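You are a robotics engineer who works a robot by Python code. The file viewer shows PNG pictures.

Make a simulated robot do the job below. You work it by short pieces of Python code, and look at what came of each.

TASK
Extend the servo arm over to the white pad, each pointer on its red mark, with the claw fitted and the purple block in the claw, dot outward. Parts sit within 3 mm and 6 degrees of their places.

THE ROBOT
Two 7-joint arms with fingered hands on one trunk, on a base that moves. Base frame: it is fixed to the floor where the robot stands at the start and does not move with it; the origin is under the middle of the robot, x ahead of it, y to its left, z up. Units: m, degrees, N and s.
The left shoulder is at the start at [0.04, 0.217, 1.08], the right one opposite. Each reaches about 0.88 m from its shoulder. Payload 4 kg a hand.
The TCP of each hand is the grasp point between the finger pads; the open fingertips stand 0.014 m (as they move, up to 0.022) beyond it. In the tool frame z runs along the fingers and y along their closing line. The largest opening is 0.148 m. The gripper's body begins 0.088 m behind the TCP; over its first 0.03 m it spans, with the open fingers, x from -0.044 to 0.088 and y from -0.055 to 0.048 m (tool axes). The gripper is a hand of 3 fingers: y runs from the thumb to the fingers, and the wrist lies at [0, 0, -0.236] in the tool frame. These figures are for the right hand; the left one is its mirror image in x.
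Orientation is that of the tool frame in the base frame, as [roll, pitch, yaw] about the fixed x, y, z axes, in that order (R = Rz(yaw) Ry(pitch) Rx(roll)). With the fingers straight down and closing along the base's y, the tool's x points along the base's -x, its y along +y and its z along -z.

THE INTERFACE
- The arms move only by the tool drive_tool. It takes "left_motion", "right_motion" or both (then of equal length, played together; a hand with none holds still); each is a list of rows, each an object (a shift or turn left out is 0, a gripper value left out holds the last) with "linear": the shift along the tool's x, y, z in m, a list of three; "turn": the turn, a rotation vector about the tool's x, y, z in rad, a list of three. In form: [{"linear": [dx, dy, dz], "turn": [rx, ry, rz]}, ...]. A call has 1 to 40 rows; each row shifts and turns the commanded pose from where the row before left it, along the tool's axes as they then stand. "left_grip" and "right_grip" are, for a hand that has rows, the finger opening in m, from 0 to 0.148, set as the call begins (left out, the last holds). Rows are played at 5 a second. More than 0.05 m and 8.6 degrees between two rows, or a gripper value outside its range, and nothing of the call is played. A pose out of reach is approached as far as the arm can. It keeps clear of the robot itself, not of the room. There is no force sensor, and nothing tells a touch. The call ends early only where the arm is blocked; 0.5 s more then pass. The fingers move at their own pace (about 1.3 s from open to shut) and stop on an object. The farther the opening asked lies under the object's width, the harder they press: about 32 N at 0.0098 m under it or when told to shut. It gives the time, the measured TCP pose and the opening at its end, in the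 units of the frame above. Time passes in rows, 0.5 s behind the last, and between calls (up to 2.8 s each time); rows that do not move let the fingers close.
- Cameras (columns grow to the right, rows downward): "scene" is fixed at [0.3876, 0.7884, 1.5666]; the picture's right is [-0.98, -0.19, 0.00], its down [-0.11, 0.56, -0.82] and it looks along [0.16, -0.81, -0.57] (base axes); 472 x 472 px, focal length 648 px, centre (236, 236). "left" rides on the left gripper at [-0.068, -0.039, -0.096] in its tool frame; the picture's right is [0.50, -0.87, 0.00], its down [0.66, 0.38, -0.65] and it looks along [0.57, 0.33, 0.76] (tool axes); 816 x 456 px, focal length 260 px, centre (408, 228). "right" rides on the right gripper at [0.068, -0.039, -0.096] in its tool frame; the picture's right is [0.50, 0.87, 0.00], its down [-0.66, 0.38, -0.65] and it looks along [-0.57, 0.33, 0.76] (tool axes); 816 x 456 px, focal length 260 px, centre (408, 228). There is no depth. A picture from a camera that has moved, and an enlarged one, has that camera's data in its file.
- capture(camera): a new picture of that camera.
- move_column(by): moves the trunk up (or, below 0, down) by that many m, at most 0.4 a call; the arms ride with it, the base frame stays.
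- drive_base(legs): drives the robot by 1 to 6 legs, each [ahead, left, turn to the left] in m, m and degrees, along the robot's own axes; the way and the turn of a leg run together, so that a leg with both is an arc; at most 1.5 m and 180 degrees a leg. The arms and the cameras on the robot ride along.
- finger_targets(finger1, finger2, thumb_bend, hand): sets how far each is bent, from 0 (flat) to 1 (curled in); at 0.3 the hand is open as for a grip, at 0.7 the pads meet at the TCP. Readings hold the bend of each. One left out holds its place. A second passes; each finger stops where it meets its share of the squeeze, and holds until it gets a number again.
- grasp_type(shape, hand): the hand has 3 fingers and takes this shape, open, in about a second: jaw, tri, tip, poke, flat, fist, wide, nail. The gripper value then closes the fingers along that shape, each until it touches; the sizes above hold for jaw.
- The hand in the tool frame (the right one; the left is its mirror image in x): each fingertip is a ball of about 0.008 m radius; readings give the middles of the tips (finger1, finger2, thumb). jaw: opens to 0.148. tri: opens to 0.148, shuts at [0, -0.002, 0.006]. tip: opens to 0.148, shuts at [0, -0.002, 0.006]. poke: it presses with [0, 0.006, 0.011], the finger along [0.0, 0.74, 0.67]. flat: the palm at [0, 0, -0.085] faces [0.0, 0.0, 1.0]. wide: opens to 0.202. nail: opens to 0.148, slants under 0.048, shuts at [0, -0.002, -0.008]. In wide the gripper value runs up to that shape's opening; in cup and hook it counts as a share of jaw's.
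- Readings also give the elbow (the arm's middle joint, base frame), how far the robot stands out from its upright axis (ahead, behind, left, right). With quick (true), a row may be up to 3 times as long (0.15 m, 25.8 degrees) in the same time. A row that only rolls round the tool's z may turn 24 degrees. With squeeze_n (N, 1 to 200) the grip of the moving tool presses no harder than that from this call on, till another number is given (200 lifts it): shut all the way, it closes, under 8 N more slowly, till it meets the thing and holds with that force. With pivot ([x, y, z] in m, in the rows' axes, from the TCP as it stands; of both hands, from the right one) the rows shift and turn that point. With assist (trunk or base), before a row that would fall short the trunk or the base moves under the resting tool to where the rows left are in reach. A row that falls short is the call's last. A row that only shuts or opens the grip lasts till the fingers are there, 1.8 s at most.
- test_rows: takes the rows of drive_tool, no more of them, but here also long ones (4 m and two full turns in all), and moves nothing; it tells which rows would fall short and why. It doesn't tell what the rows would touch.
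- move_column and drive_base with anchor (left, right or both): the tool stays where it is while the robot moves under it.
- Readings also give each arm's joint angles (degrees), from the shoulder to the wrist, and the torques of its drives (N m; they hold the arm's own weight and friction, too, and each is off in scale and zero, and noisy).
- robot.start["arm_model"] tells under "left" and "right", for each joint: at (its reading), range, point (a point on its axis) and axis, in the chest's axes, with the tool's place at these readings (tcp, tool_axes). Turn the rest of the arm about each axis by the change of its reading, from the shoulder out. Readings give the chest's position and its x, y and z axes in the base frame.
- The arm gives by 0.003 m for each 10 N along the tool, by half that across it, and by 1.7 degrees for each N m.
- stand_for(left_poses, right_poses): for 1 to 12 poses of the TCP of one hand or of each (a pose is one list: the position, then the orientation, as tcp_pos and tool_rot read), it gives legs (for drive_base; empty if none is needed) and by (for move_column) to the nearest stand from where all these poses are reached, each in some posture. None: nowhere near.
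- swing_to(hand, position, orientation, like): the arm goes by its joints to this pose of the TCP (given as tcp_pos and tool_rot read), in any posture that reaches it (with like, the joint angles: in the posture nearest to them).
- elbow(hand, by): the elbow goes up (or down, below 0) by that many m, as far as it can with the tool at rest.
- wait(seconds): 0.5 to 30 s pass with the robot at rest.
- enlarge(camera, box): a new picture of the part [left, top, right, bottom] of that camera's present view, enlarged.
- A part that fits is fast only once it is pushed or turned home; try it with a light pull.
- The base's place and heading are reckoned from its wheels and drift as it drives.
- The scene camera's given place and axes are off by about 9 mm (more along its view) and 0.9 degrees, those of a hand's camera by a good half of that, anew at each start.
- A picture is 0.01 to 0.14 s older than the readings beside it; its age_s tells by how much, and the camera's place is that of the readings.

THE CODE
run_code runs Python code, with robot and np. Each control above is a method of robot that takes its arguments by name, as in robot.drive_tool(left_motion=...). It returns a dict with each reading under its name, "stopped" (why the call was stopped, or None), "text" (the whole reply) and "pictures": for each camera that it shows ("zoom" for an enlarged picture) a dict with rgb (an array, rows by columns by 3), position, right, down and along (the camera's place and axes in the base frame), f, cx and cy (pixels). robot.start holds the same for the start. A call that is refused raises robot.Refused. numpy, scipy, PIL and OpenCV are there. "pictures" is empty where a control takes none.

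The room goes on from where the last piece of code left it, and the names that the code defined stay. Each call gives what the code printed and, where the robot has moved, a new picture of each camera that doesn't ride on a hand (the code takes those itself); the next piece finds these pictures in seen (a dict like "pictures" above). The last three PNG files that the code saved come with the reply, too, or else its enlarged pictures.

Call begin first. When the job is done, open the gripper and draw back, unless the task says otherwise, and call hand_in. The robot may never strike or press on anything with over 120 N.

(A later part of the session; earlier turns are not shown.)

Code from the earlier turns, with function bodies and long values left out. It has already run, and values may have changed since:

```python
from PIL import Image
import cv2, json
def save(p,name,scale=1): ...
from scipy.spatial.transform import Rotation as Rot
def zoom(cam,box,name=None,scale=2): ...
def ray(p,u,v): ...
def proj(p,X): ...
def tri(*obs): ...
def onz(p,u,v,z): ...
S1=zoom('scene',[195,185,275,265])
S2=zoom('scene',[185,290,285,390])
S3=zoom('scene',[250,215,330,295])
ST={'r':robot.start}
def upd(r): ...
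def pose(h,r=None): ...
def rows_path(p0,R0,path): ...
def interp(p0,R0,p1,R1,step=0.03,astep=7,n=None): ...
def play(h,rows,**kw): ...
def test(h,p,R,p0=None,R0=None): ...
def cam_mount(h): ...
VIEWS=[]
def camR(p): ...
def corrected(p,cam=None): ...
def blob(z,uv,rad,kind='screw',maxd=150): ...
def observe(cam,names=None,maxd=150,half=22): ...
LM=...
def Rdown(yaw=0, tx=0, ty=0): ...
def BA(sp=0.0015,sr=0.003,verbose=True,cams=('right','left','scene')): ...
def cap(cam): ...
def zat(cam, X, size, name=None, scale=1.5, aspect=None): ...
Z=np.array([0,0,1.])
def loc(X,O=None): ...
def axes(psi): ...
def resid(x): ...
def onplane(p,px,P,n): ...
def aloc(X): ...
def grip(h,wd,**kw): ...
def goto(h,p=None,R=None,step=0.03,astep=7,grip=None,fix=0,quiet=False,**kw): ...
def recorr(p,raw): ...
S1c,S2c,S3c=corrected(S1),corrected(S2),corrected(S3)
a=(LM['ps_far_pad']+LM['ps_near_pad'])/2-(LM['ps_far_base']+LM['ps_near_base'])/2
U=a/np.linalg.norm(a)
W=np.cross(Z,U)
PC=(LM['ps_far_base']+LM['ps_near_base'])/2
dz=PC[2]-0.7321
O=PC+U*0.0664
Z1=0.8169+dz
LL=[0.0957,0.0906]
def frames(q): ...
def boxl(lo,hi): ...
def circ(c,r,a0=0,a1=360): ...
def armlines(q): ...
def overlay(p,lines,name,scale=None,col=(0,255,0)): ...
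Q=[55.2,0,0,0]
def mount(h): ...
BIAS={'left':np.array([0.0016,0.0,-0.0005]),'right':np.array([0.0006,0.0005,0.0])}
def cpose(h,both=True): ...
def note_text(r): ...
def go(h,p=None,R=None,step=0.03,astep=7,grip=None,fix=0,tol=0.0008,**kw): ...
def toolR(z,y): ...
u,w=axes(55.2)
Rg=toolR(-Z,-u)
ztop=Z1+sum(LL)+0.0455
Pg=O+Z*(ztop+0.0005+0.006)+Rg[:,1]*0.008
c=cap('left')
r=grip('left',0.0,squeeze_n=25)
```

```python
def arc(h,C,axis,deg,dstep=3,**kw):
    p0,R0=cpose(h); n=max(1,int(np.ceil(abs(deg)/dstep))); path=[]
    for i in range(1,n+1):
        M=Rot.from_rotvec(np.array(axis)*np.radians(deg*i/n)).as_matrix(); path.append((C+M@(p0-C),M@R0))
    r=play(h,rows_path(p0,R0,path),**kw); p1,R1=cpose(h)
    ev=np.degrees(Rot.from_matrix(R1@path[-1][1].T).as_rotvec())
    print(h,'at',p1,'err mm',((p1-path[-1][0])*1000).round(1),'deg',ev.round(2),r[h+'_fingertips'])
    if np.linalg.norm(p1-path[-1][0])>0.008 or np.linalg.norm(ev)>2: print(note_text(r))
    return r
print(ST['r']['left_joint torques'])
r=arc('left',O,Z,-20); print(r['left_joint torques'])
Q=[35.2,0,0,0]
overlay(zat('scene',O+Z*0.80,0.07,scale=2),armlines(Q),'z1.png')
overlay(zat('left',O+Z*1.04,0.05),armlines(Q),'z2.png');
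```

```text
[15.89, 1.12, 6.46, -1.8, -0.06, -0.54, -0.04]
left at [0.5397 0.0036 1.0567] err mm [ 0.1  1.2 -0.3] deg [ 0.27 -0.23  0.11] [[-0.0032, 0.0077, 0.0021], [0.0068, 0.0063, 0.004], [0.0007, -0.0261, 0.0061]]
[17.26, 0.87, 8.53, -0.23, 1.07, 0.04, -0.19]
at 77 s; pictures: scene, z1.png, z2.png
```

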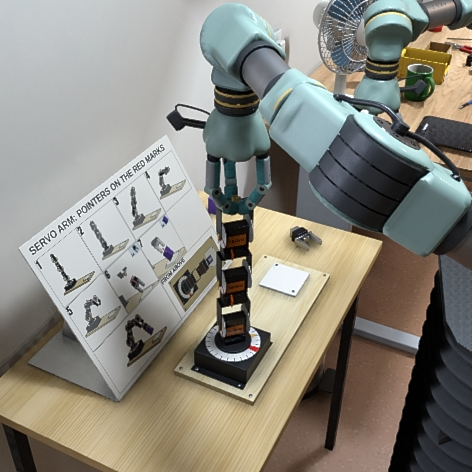

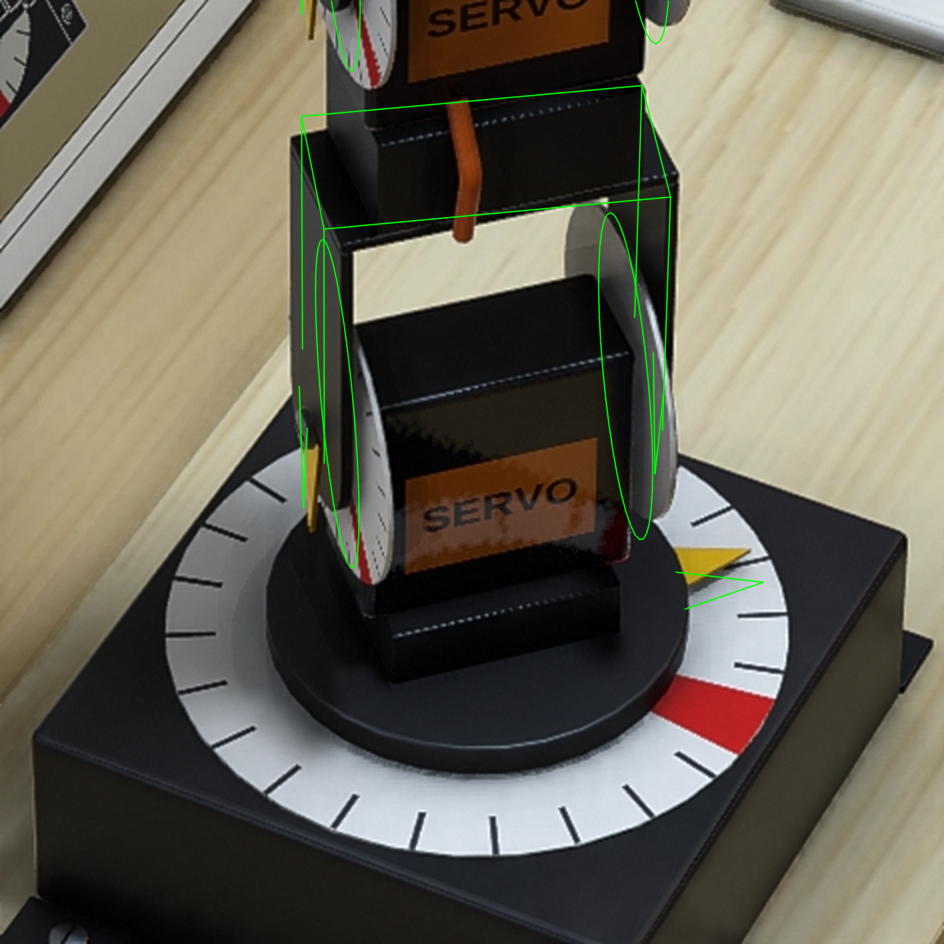

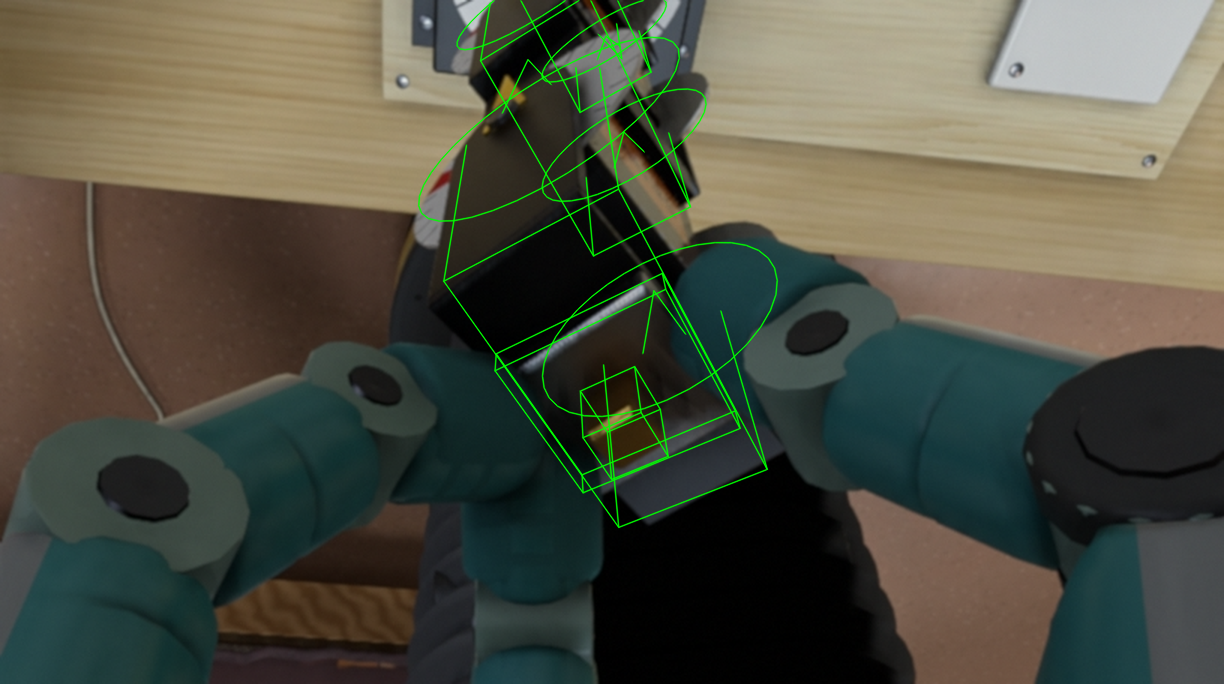

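```python
def yellow(p):
    hsv=cv2.cvtColor(p['rgb'].astype(np.uint8),cv2.COLOR_RGB2HSV); return (hsv[...,0]>15)&(hsv[...,0]<30)&(hsv[...,1]>170)&(hsv[...,2]>60)
def base_angle(px,p):
    X=onz(p,*px,0.7716+dz)-O; return np.degrees(np.arctan2(X@U,-X@W))
pz=zat('scene',O+Z*0.80,0.07,scale=2); b=base_angle((750,549),pz); print(b, base_angle((775,701),pz),base_angle((740,755),pz))
r=grip('left',0.085); print(r['left_fingertips'])
u,w=axes(b); Rg=toolR(-Z,-u); Pg=O+Z*(ztop-0.007+0.006)-Rg[:,1]*0.015
go('left',Pg,Rg,step=0.01,fix=1)
r=grip('left',0.0,squeeze_n=25); print(r['left_width'],r['left_fingertips'],r['left_bend'],r['left_joint torques'])
Q=[b,0,0,0]
overlay(zat('scene',O+Z*1.03,0.06,scale=2),armlines(Q),'z1.png')
overlay(zat('left',O+Z*1.04,0.05),armlines(Q),'z2.png');
```

```text
44.944908389114346 4.077817685845881 -10.667702425433474
[[-0.0433, 0.0245, 0.0057], [0.0427, 0.025, 0.0064], [0.0, -0.0505, 0.0065]]
left at [ 0.5487 -0.0208  1.0485] err mm [-0.5 -1.2 -0.5] deg [-0.11 -0.   -0.08] w 0.0843
0.0279 [[-0.0313, 0.0141, 0.005], [0.0305, 0.0152, 0.0052], [-0.0005, -0.0018, 0.003]] [0.57, 0.57, 0.73] [19.88, 1.75, 8.19, -3.18, -0.02, -0.49, -0.04]
at 84 s; pictures: scene, z1.png, z2.png
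```

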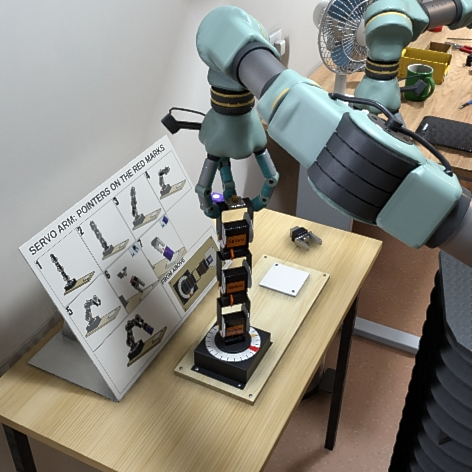

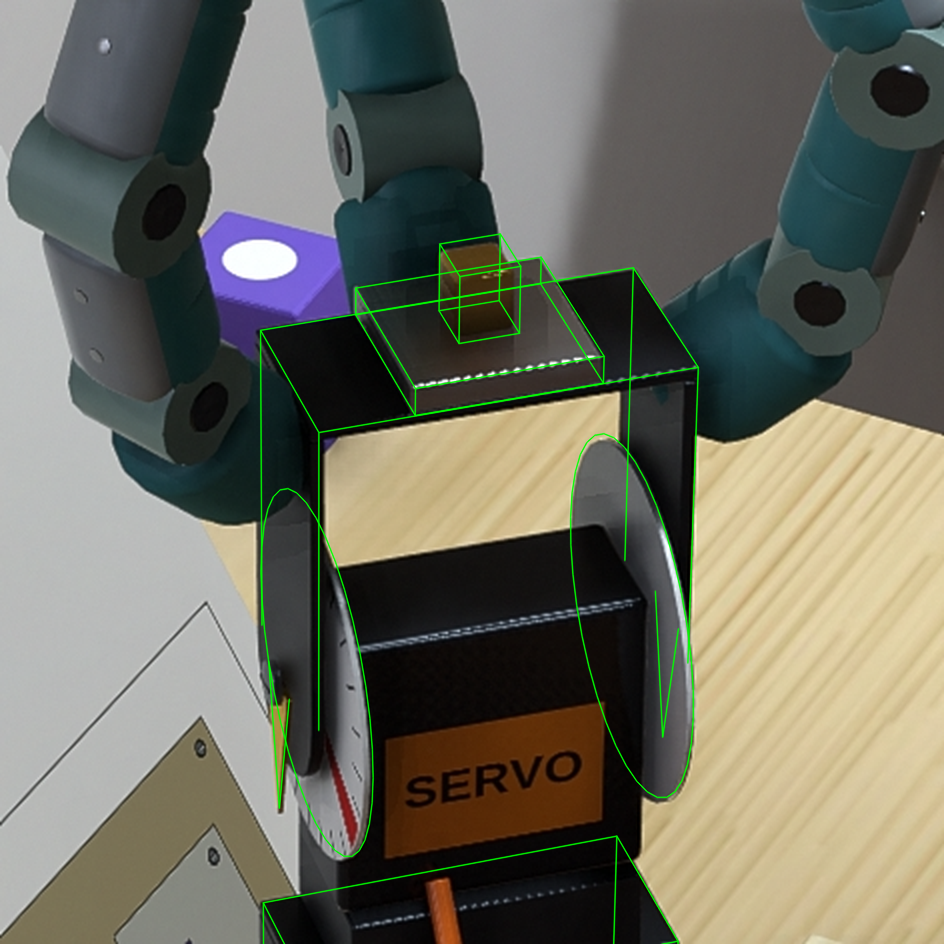

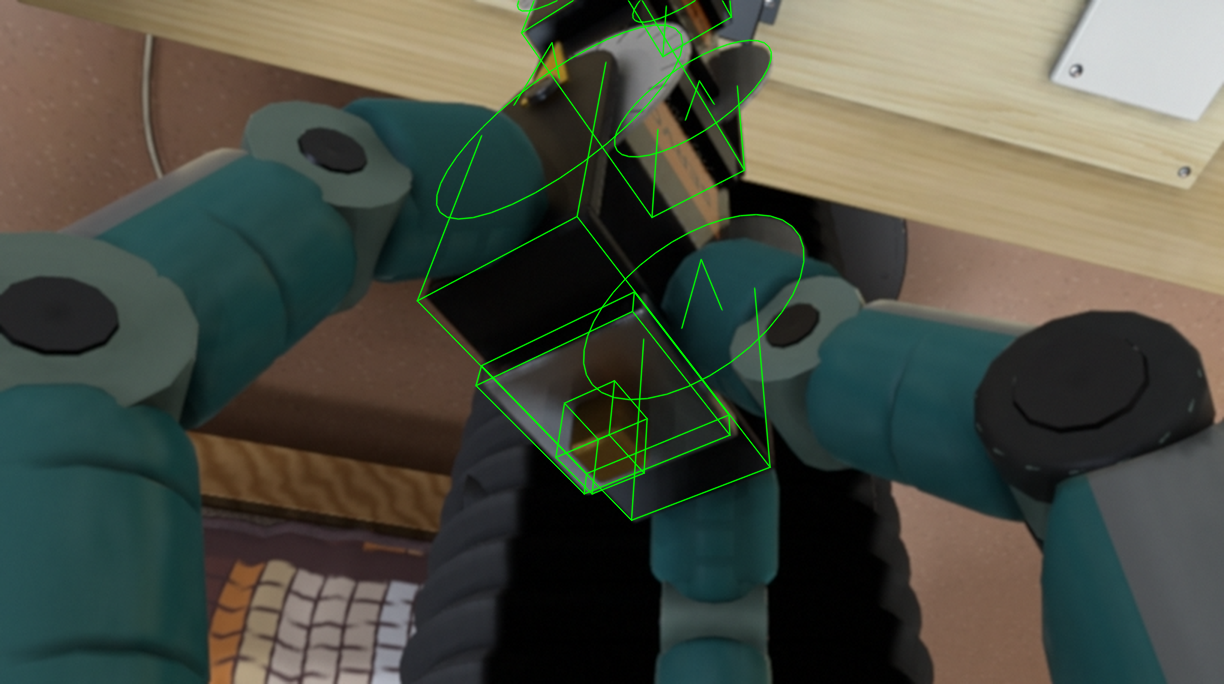

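```python
r=arc('left',O,Z,-25); print(r['left_joint torques'])
Q=[20,0,0,0]
pz=zat('scene',O+Z*0.80,0.07,scale=2); overlay(pz,armlines(Q),'z1.png')
overlay(zat('left',O+Z*1.04,0.05),armlines(Q),'z2.png');
```

```text
left at [ 0.5413 -0.0214  1.0484] err mm [-0.8  0.5  1.3] deg [0.15 0.04 0.48] [[-0.0313, 0.0141, 0.005], [0.0289, 0.0156, 0.005], [-0.0005, -0.0018, 0.003]]
[20.12, 1.95, 9.27, -3.58, -0.39, -0.72, -0.27]
at 87 s; pictures: scene, z1.png, z2.png
```

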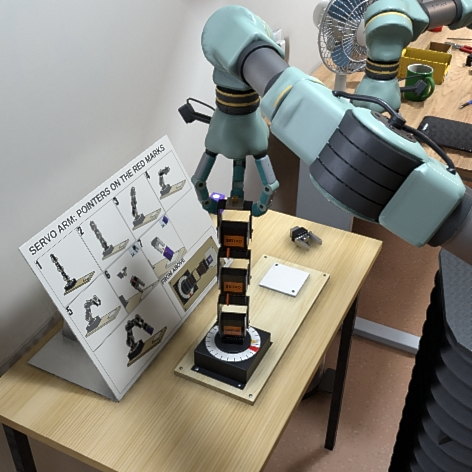

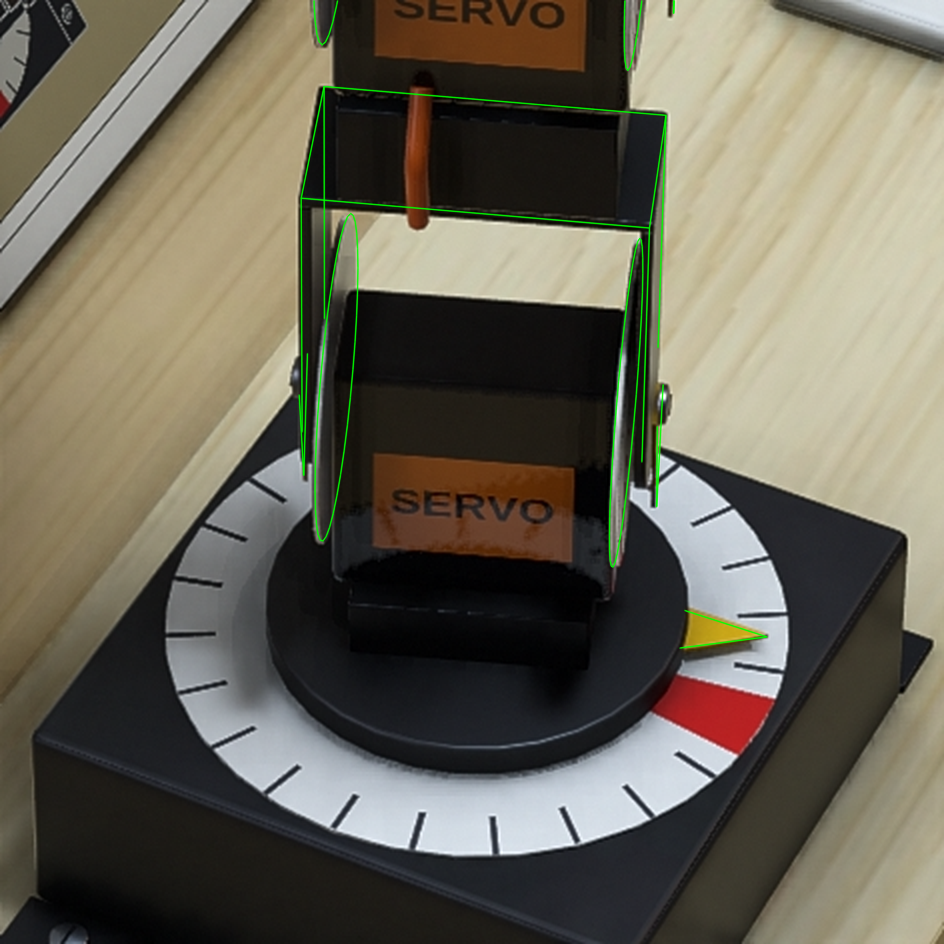

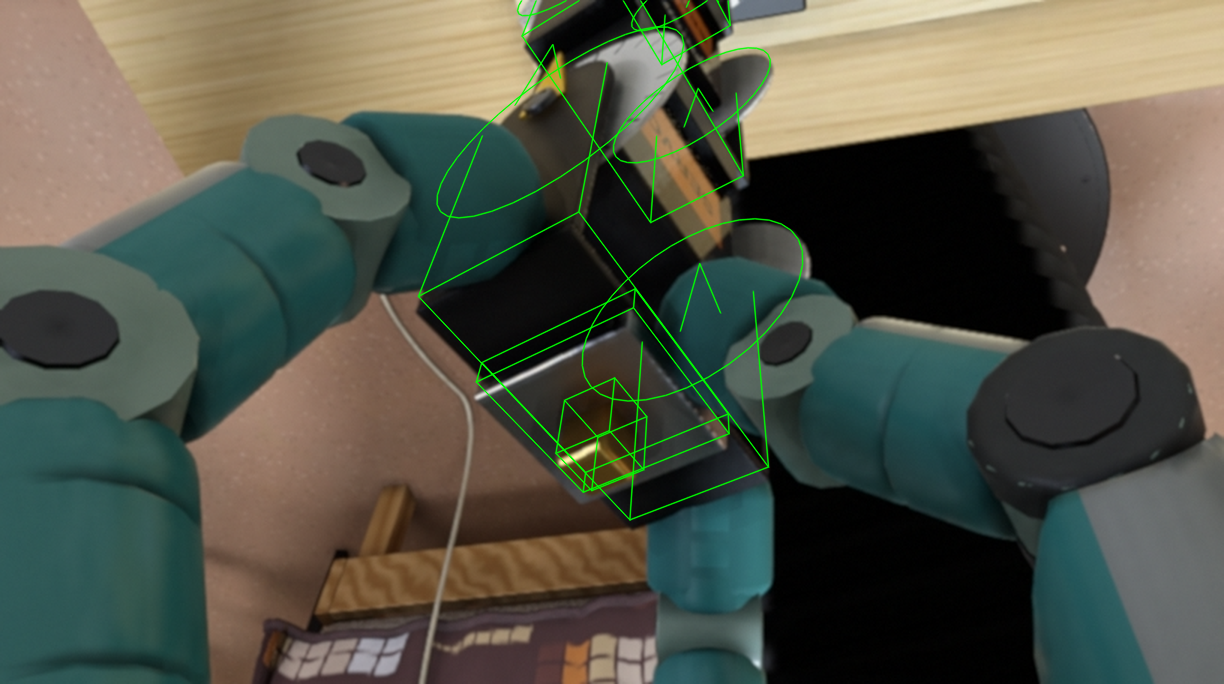

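```python
r=arc('left',O,Z,-20); print(r['left_joint torques'])
Q=[0,0,0,0]
pz=zat('scene',O+Z*0.775-W*0.02,0.04,scale=2); overlay(pz,armlines(Q),'z1.png')
overlay(zat('left',O+Z*1.04,0.05),armlines(Q),'z2.png');
```

```text
left at [ 0.5371 -0.0201  1.0471] err mm [ 0.9  0.4 -1.2] deg [ 0.01 -0.15 -0.14] [[-0.0311, 0.0135, 0.0051], [0.0289, 0.0156, 0.005], [-0.0005, -0.0018, 0.003]]
[20.3, 3.24, 9.13, -3.08, -0.35, -0.46, -0.18]
at 88 s; pictures: scene, z1.png, z2.png
```

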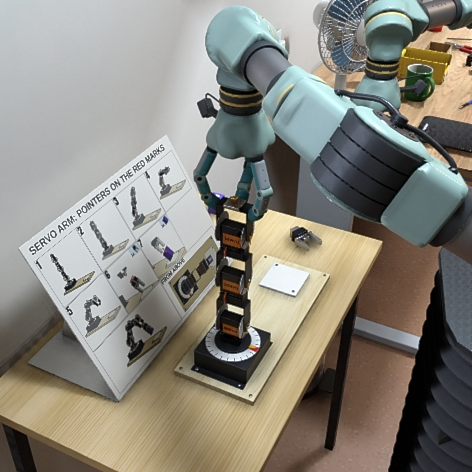

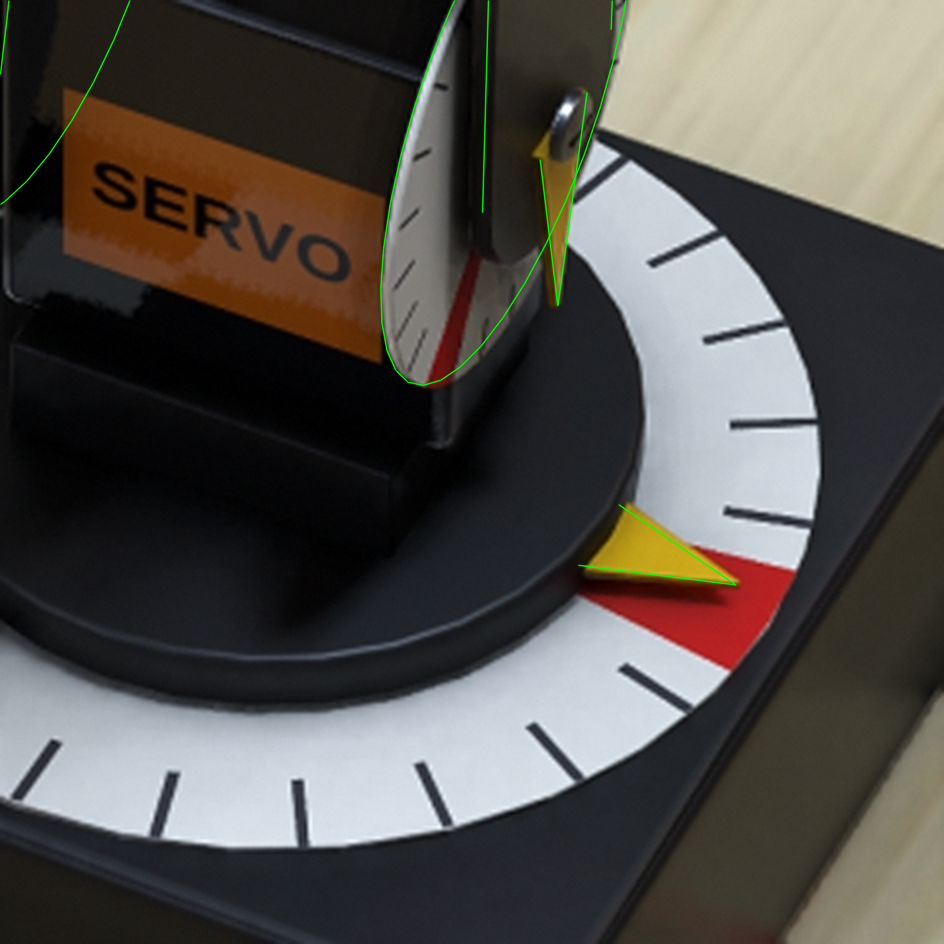

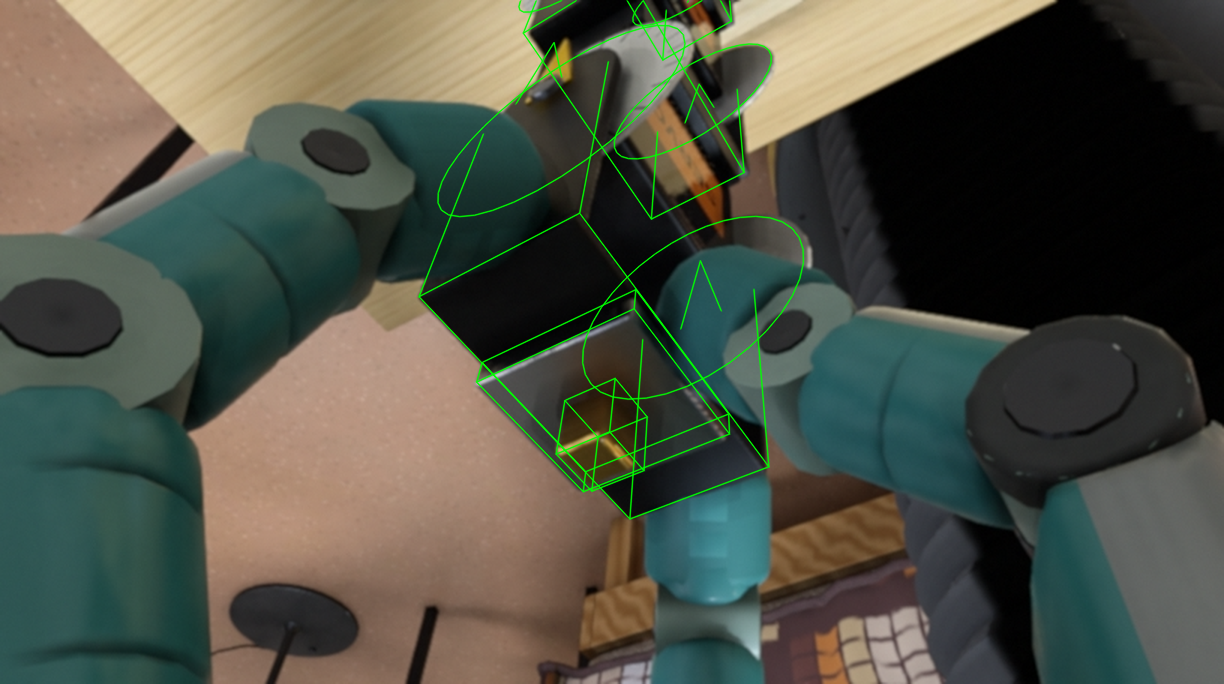

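```python
r=grip('left',0.09)
p,R=cpose('left'); go('left',p+Z*0.07,step=0.02)
def vcam(v,scale=1.5):
    return corrected(dict(cam=v['cam'],position=v['pos'],right=v['Rc'][:,0],down=v['Rc'][:,1],along=v['Rc'][:,2],f=260. if v['cam']!='scene' else 648.,cx=v['rgb'].shape[1]/2,cy=v['rgb'].shape[0]/2,rgb=v['rgb'],scale=scale))
def L(X): X=np.array(X)-O; return np.array([X@U,X@W,X[2]])
def G(u,w,z): return O+U*u+W*w+Z*z
vs=vcam(VIEWS[9],1); vl=vcam(VIEWS[11])
for o in [[(vs,119,400),(vl,815,273)],[(vs,166,135),(vl,668,600)]]:
    X,e=tri(*o); print(X,L(X),e)
print('board bottom right',L(onz(vl,600,420,0.722)))
print('table corners',L(onz(vl,783,22,0.721)),L(onz(vl,407,408,0.721)))
def linkR(a,tilt,ydir=-1):
    # tool pointing at the back face of a link standing at angle a, leaning toward its far end by tilt
    b=np.radians(a+tilt); z=U*np.cos(b)-Z*np.sin(b); d=U*np.sin(b)+Z*np.cos(b); return toolR(z,ydir*d)
F=frames([0,0,0,0]); Rs=linkR(0,20)
tip=F[1][0]+F[1][1]@[-0.0105-0.008-0.008,0,0.068]; Ps=tip-Rs@[0,-0.005,0.005]
print(Ps,Rot.from_matrix(Rs).as_euler('xyz',degrees=True))
p,R=cpose('left'); Pa=Ps-Rs[:,2]*0.06
path=interp(p,R,G(-0.15,0,1.12),R,0.04,8); path+=interp(*path[-1],Pa,Rs,0.04,8)
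print(len(path),robot.test_rows(left_motion=rows_path(p,R,path))['text'])
```

```text
left at [ 0.5365 -0.0199  1.1196] err mm [-0.  -1.4 -0.5] deg [-0.07 -0.03 -0.06] w 0.09
[0.7018 0.1297 0.7335] [-0.1726  0.1202  0.7335] [0.0004 0.0004]
[ 0.7423 -0.3096  0.9883] [0.2418 0.2712 0.9883] [0.0022 0.0022]
board bottom right [0.253  0.1387 0.722 ]
table corners [-0.2748 -0.1359  0.721 ] [ 0.4703 -0.1301  0.721 ]
[0.55   0.0252 0.8832] [-110.        0.      165.2435]
14 every row is in reach
left fingertips at the last pose, as now bent (base frame): [[0.612, 0.072, 0.876], [0.523, 0.095, 0.876], [0.561, 0.057, 0.951]]
at 92 s; pictures: scene
```

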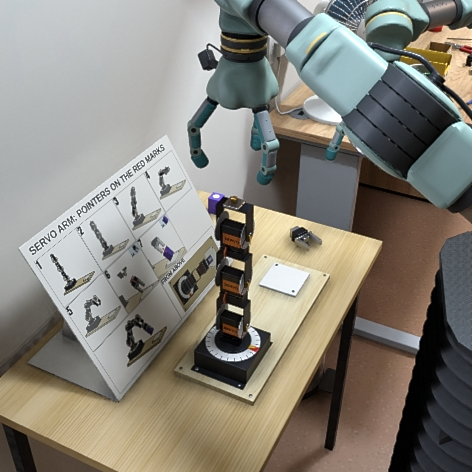

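```python
def look(h,cam,tgt,down=Z,lift=0):
    t,M=mount(h); al=np.array(tgt)-cam; al/=np.linalg.norm(al); dn=np.array(down,float); dn=dn-al*(dn@al); dn/=np.linalg.norm(dn)
    Rc=np.stack([np.cross(dn,al),dn,al],1); R=Rc@M.T; return np.array(cam)-R@t,R
def tpath(h,poses,step=0.04,astep=8):
    p,R=cpose(h); path=[];a,b=p,R
    for P,RR in poses: path+=interp(a,b,np.array(P,float),RR,step,astep); a,b=path[-1]
    t=robot.test_rows(**{h+'_motion':rows_path(p,R,path)[:40]})['text']; print(len(path),t); return t
go('left',G(-0.15,0,1.12),grip=0.0); go('left',Pa,Rs); print(ST['r']['left_joint angles'],ST['r']['left_elbow'])
Pv,Rv=look('right',G(0.24,-0.26,1.0),G(0.05,0,0.93)); print(L(Pv),Rot.from_matrix(Rv).as_euler('xyz',degrees=True))
t=tpath('right',[(Pv,Rv)])
```

```text
left at [0.5815 0.1393 1.1203] err mm [1.7 0.9 0.3] deg [0.01 0.03 0.04] w 0.0461
left at [0.5634 0.079  0.904 ] err mm [-1.  -0.8  0.3] deg [-0.03 -0.1  -0.01] w 0.0
[74.3, 32.2, -74.8, 59.2, -63.7, 95.2, -116.4] [0.3539, 0.3849, 1.0023]
[ 0.169  -0.1628  0.9703] [159.4617  31.2854 165.5934]
7 right hand would fall short: row 4, 5, 6, 7 (row 4: joint 4 at its end (1 is at the shoulder); short by 0.015 m and 2.0 degrees; the last pose is in reach with the trunk moved by -0.15 m; with assist the robot looks for a place from which the rows are in reach)
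right fingertips at the last pose, as now bent (base frame): [[0.288, -0.073, 0.939], [0.405, -0.103, 1.013], [0.339, -0.205, 0.94]]
at 98 s; pictures: scene
```

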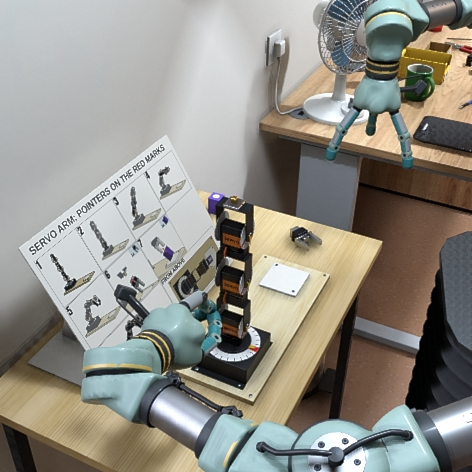

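```python
for cam in [G(0.30,-0.19,0.99),G(0.33,-0.17,1.0),G(0.36,-0.17,0.98)]:
    Pv,Rv=look('right',cam,G(0.05,0,0.90)); print(L(Pv))
    t=tpath('right',[(Pv,Rv)])
    if 'every row' in t: break
if 'every row' in t:
    go('right',Pv,Rv); overlay(cap('right'),armlines(Q),'r.png',1.5); overlay(zat('right',G(0,0,0.92),0.14),armlines(Q),'z1.png')
```

```text
[ 0.2059 -0.1185  0.9525]
6 right hand would fall short: row 5, 6 (row 5: joint 4 at its end (1 is at the shoulder); short by 0.012 m and 2.0 degrees; the last pose is in reach with the trunk moved by -0.1 m; with assist the robot looks for a place from which the rows are in reach)
right fingertips at the last pose, as now bent (base frame): [[0.306, -0.139, 0.923], [0.431, -0.131, 0.991], [0.393, -0.251, 0.924]]
[ 0.2295 -0.109   0.9605]
5 right hand would fall short: row 5 (row 5: joint 4 at its end (1 is at the shoulder); short by 0.007 m and 1.0 degrees; the last pose is in reach with the trunk moved by -0.05 m; with assist the robot looks for a place from which the rows are in reach)
right fingertips at the last pose, as now bent (base frame): [[0.305, -0.172, 0.932], [0.429, -0.15, 0.997], [0.404, -0.274, 0.933]]
[ 0.2547 -0.1122  0.9492]
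5 right hand would fall short: row 5 (row 5: joint 4 at its end (1 is at the shoulder); short by 0.016 m and 4.0 degrees; the last pose is in reach with the trunk moved by -0.05 m; with assist the robot looks for a place from which the rows are in reach)
right fingertips at the last pose, as now bent (base frame): [[0.296, -0.197, 0.919], [0.416, -0.174, 0.992], [0.399, -0.295, 0.919]]
at 98 s; pictures: scene
```

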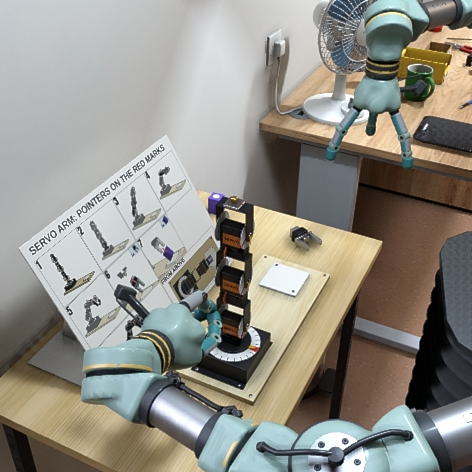

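```python
Pv,Rv=np.array([0.36,-0.21,0.93]),Rdown(15,10,-8); print(L(Pv))
t=tpath('right',[(Pv,Rv)])
if 'every row' in t:
    go('right',Pv,Rv); overlay(cap('right'),armlines(Q),'r.png',1.5); overlay(zat('right',G(0,0,0.90),0.10),armlines(Q),'z1.png')
```

```text
[ 0.2429 -0.1238  0.93  ]
5 every row is in reach
right fingertips at the last pose, as now bent (base frame): [[0.281, -0.188, 0.916], [0.416, -0.152, 0.941], [0.383, -0.287, 0.913]]
right at [ 0.3583 -0.2111  0.9282] err mm [-1.7 -1.1 -1.8] deg [-0.15  0.23  0.  ] w 0.1477
at 100 s; pictures: scene, r.png, z1.png
```

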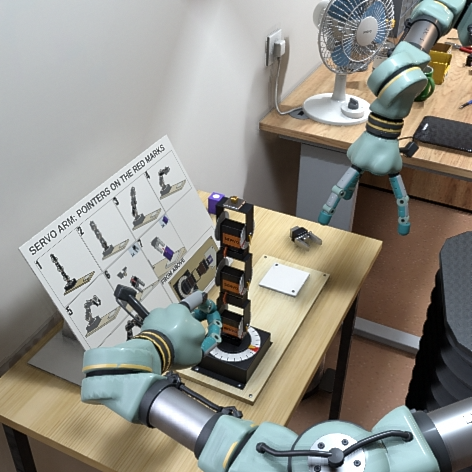

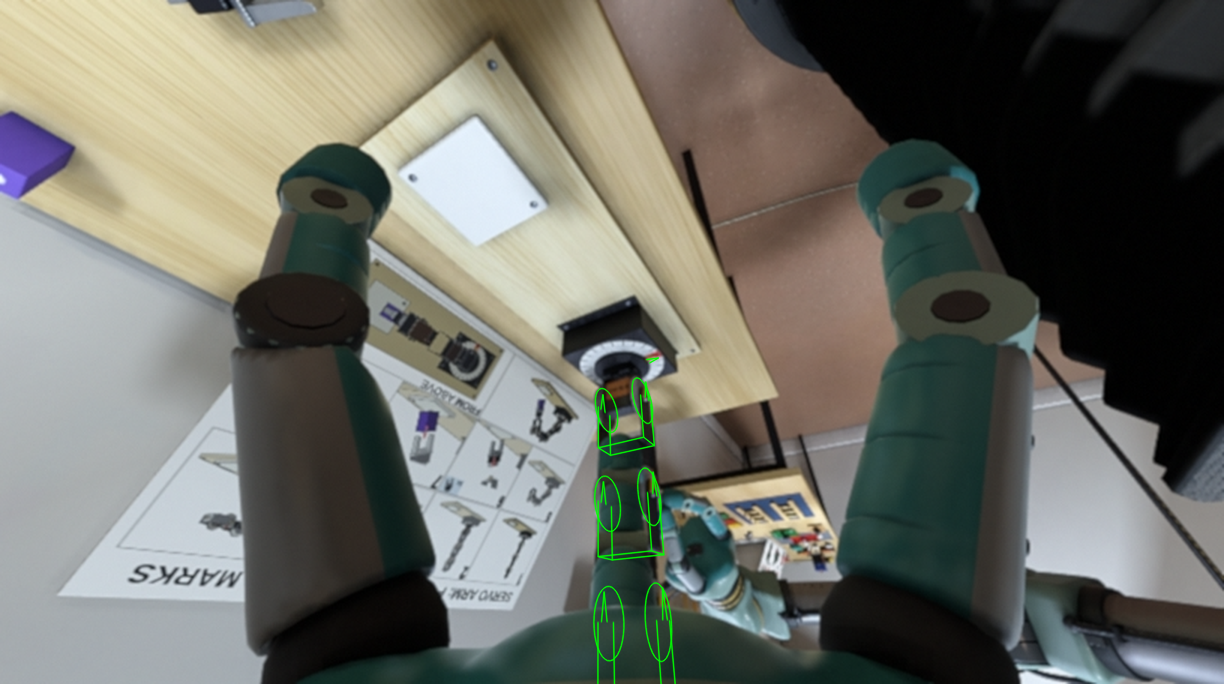

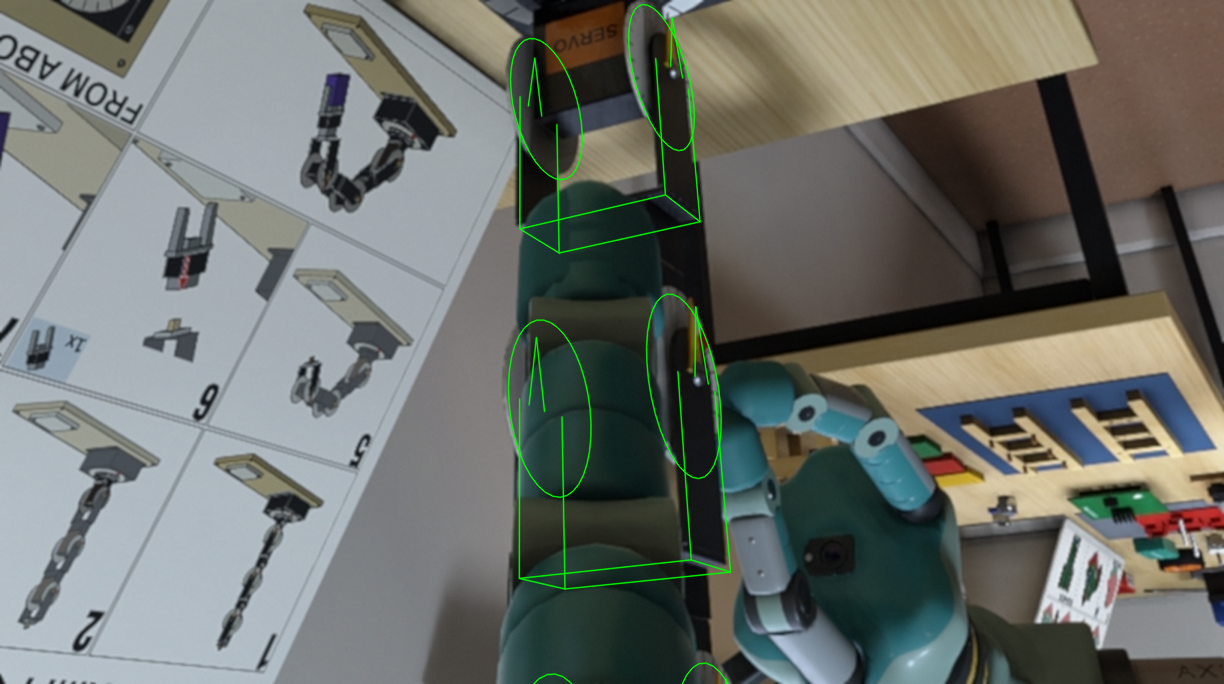

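```python
for Pv,Rv in [(np.array([0.35,-0.06,0.90]),Rdown(-35,0,-20)),(np.array([0.36,-0.05,0.88]),Rdown(-30,0,-15))]:
    print(L(Pv)); t=tpath('right',[(Pv,Rv)])
    if 'every row' in t: go('right',Pv,Rv); break
go('left',Ps,Rs,step=0.015,fix=1)
overlay(cap('right'),armlines(Q),'r.png',1.5); overlay(zat('right',G(0,0,0.88),0.05),armlines(Q),'z1.png'); overlay(cap('left'),armlines(Q),'l.png',1.5)
print(ST['r']['left_joint torques'],ST['r']['left_fingertips'])
```

```text
[ 0.1004 -0.1717  0.9   ]
7 right hand would fall short: row 4, 5, 6, 7 (row 4: joint 1, 4, 7 at its end (1 is at the shoulder); short by 0.018 m and 6.0 degrees; another posture of the arm reaches the last pose; with assist the robot looks for a place from which the rows are in reach)
right fingertips at the last pose, as now bent (base frame): [[0.321, 0.015, 0.882], [0.43, -0.066, 0.923], [0.309, -0.126, 0.879]]
[ 0.0882 -0.1646  0.88  ]
6 right hand would fall short: row 4, 5, 6 (row 4: joint 1, 7 at its end (1 is at the shoulder); short by 0.029 m and 8.0 degrees; another posture of the arm reaches the last pose; with assist the robot looks for a place from which the rows are in reach)
right fingertips at the last pose, as now bent (base frame): [[0.324, 0.022, 0.863], [0.443, -0.05, 0.896], [0.324, -0.12, 0.864]]
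left at [0.5492 0.0249 0.8823] err mm [-0.8 -0.3 -0.9] deg [-0.1  -0.12 -0.02] w 0.0
[16.34, 1.21, 8.63, 1.23, 0.8, 0.01, -0.11] [[-0.0065, 0.004, 0.0049], [0.0037, 0.0039, 0.0061], [0.0001, -0.0053, 0.0044]]
at 102 s; pictures: scene, r.png, z1.png, l.png
```

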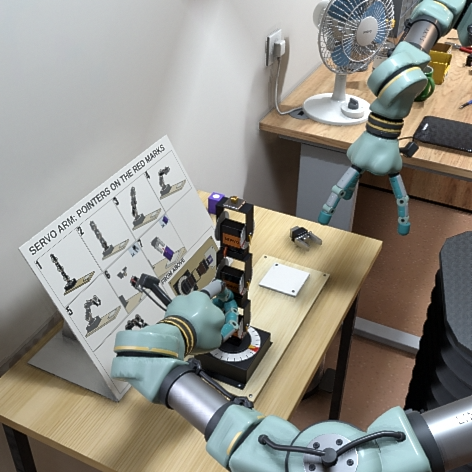

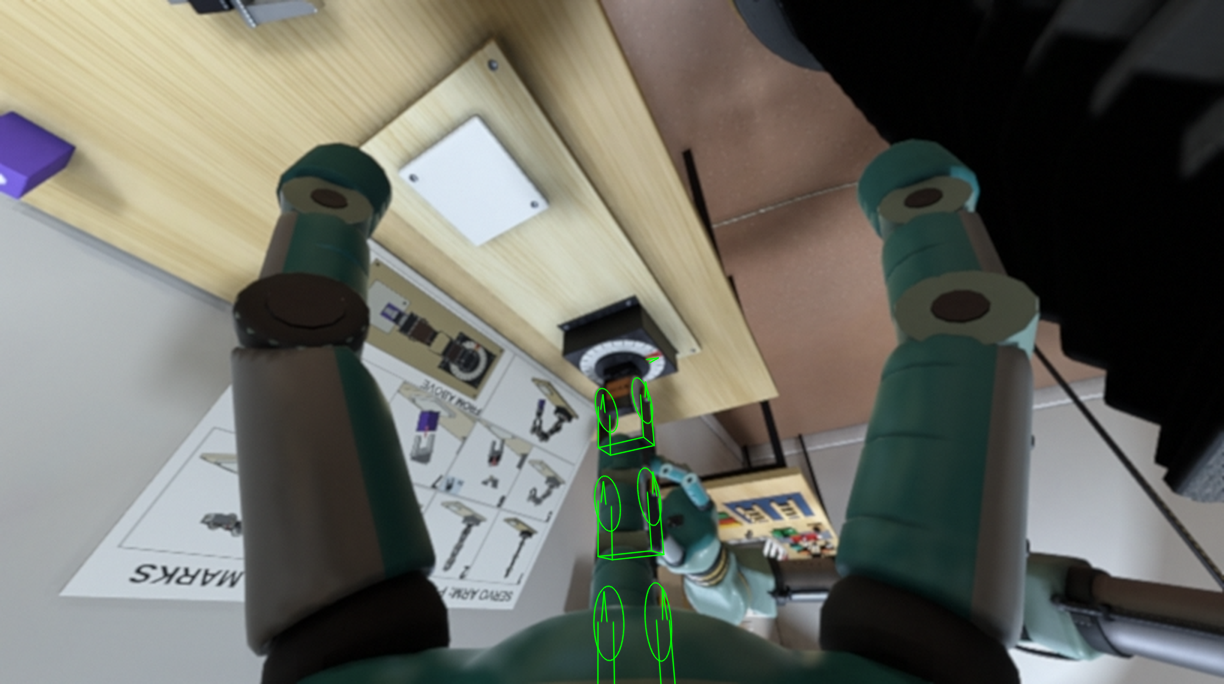

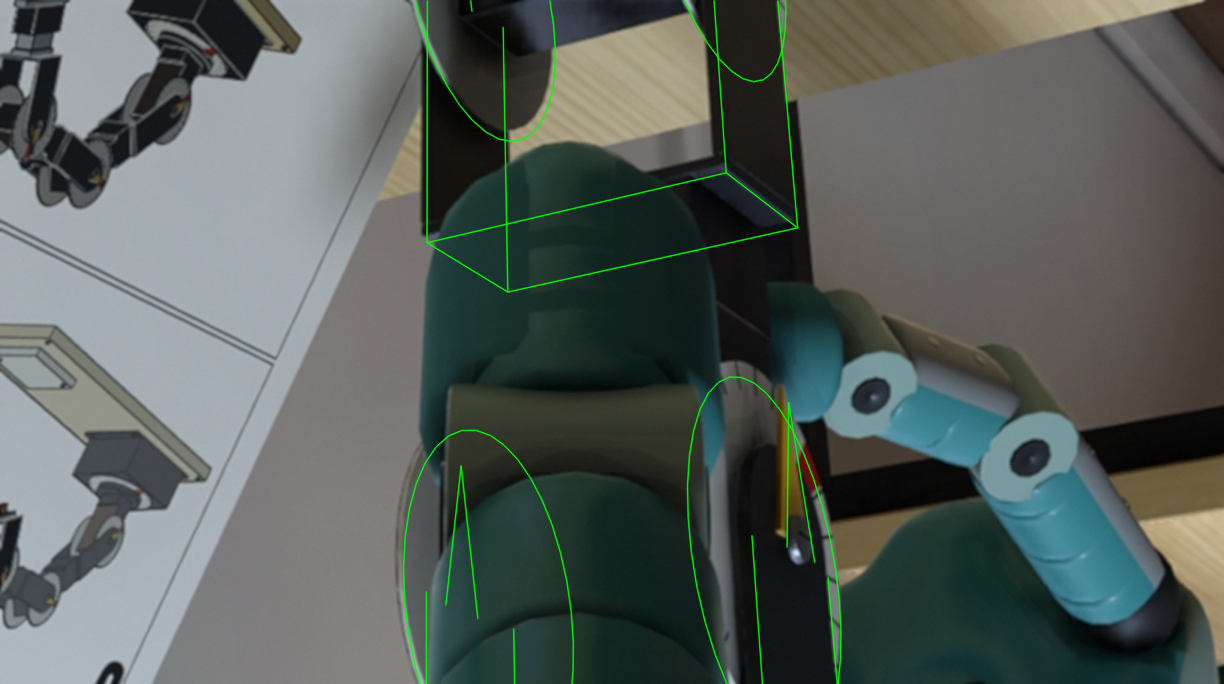

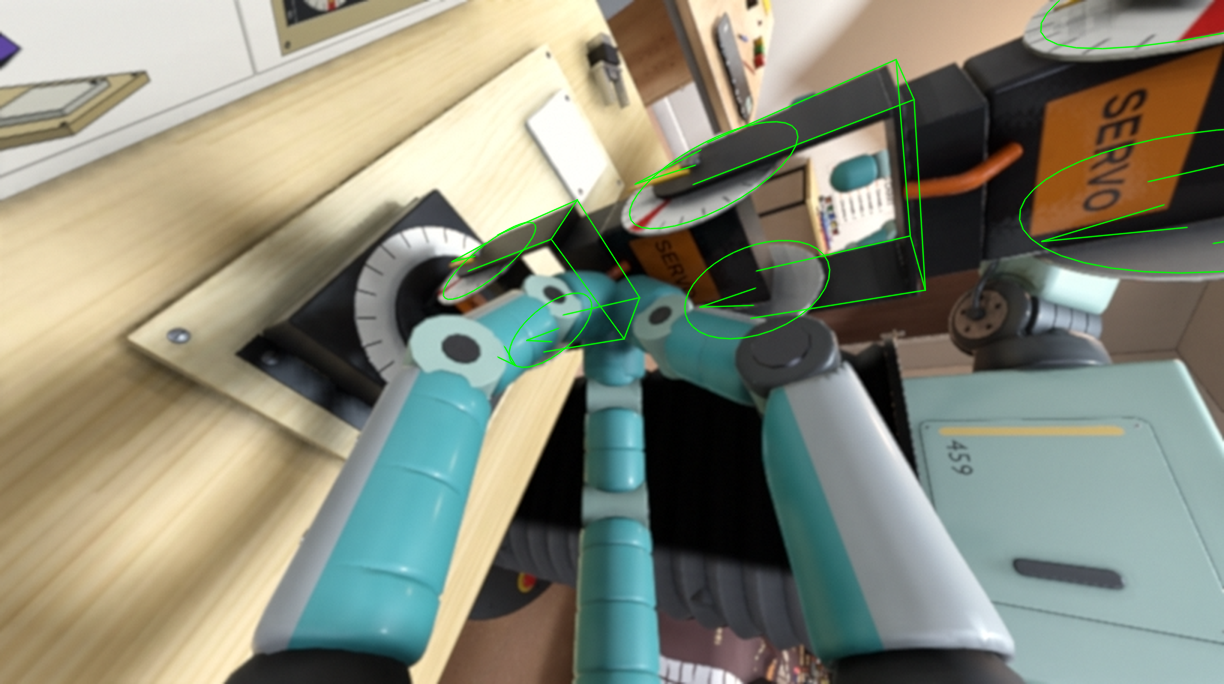

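```python
r=arc('left',O+Z*Z1,W,22,dstep=2); print(r['left_joint torques'])
Q=[0,15,0,0]
overlay(cap('left'),armlines(Q),'l.png',1.5); overlay(zat('scene',G(0.04,0,0.98),0.09,scale=2),armlines(Q),'z1.png');
```

```text
left at [0.5445 0.0054 0.8911] err mm [2.  6.  1.4] deg [0.29 0.01 0.07] [[-0.0058, 0.0029, 0.0057], [0.0037, 0.0039, 0.0061], [0.0001, -0.0053, 0.0044]]
[17.42, -3.93, 9.51, 1.78, 1.36, -0.68, -0.02]
at 105 s; pictures: scene, l.png, z1.png
```

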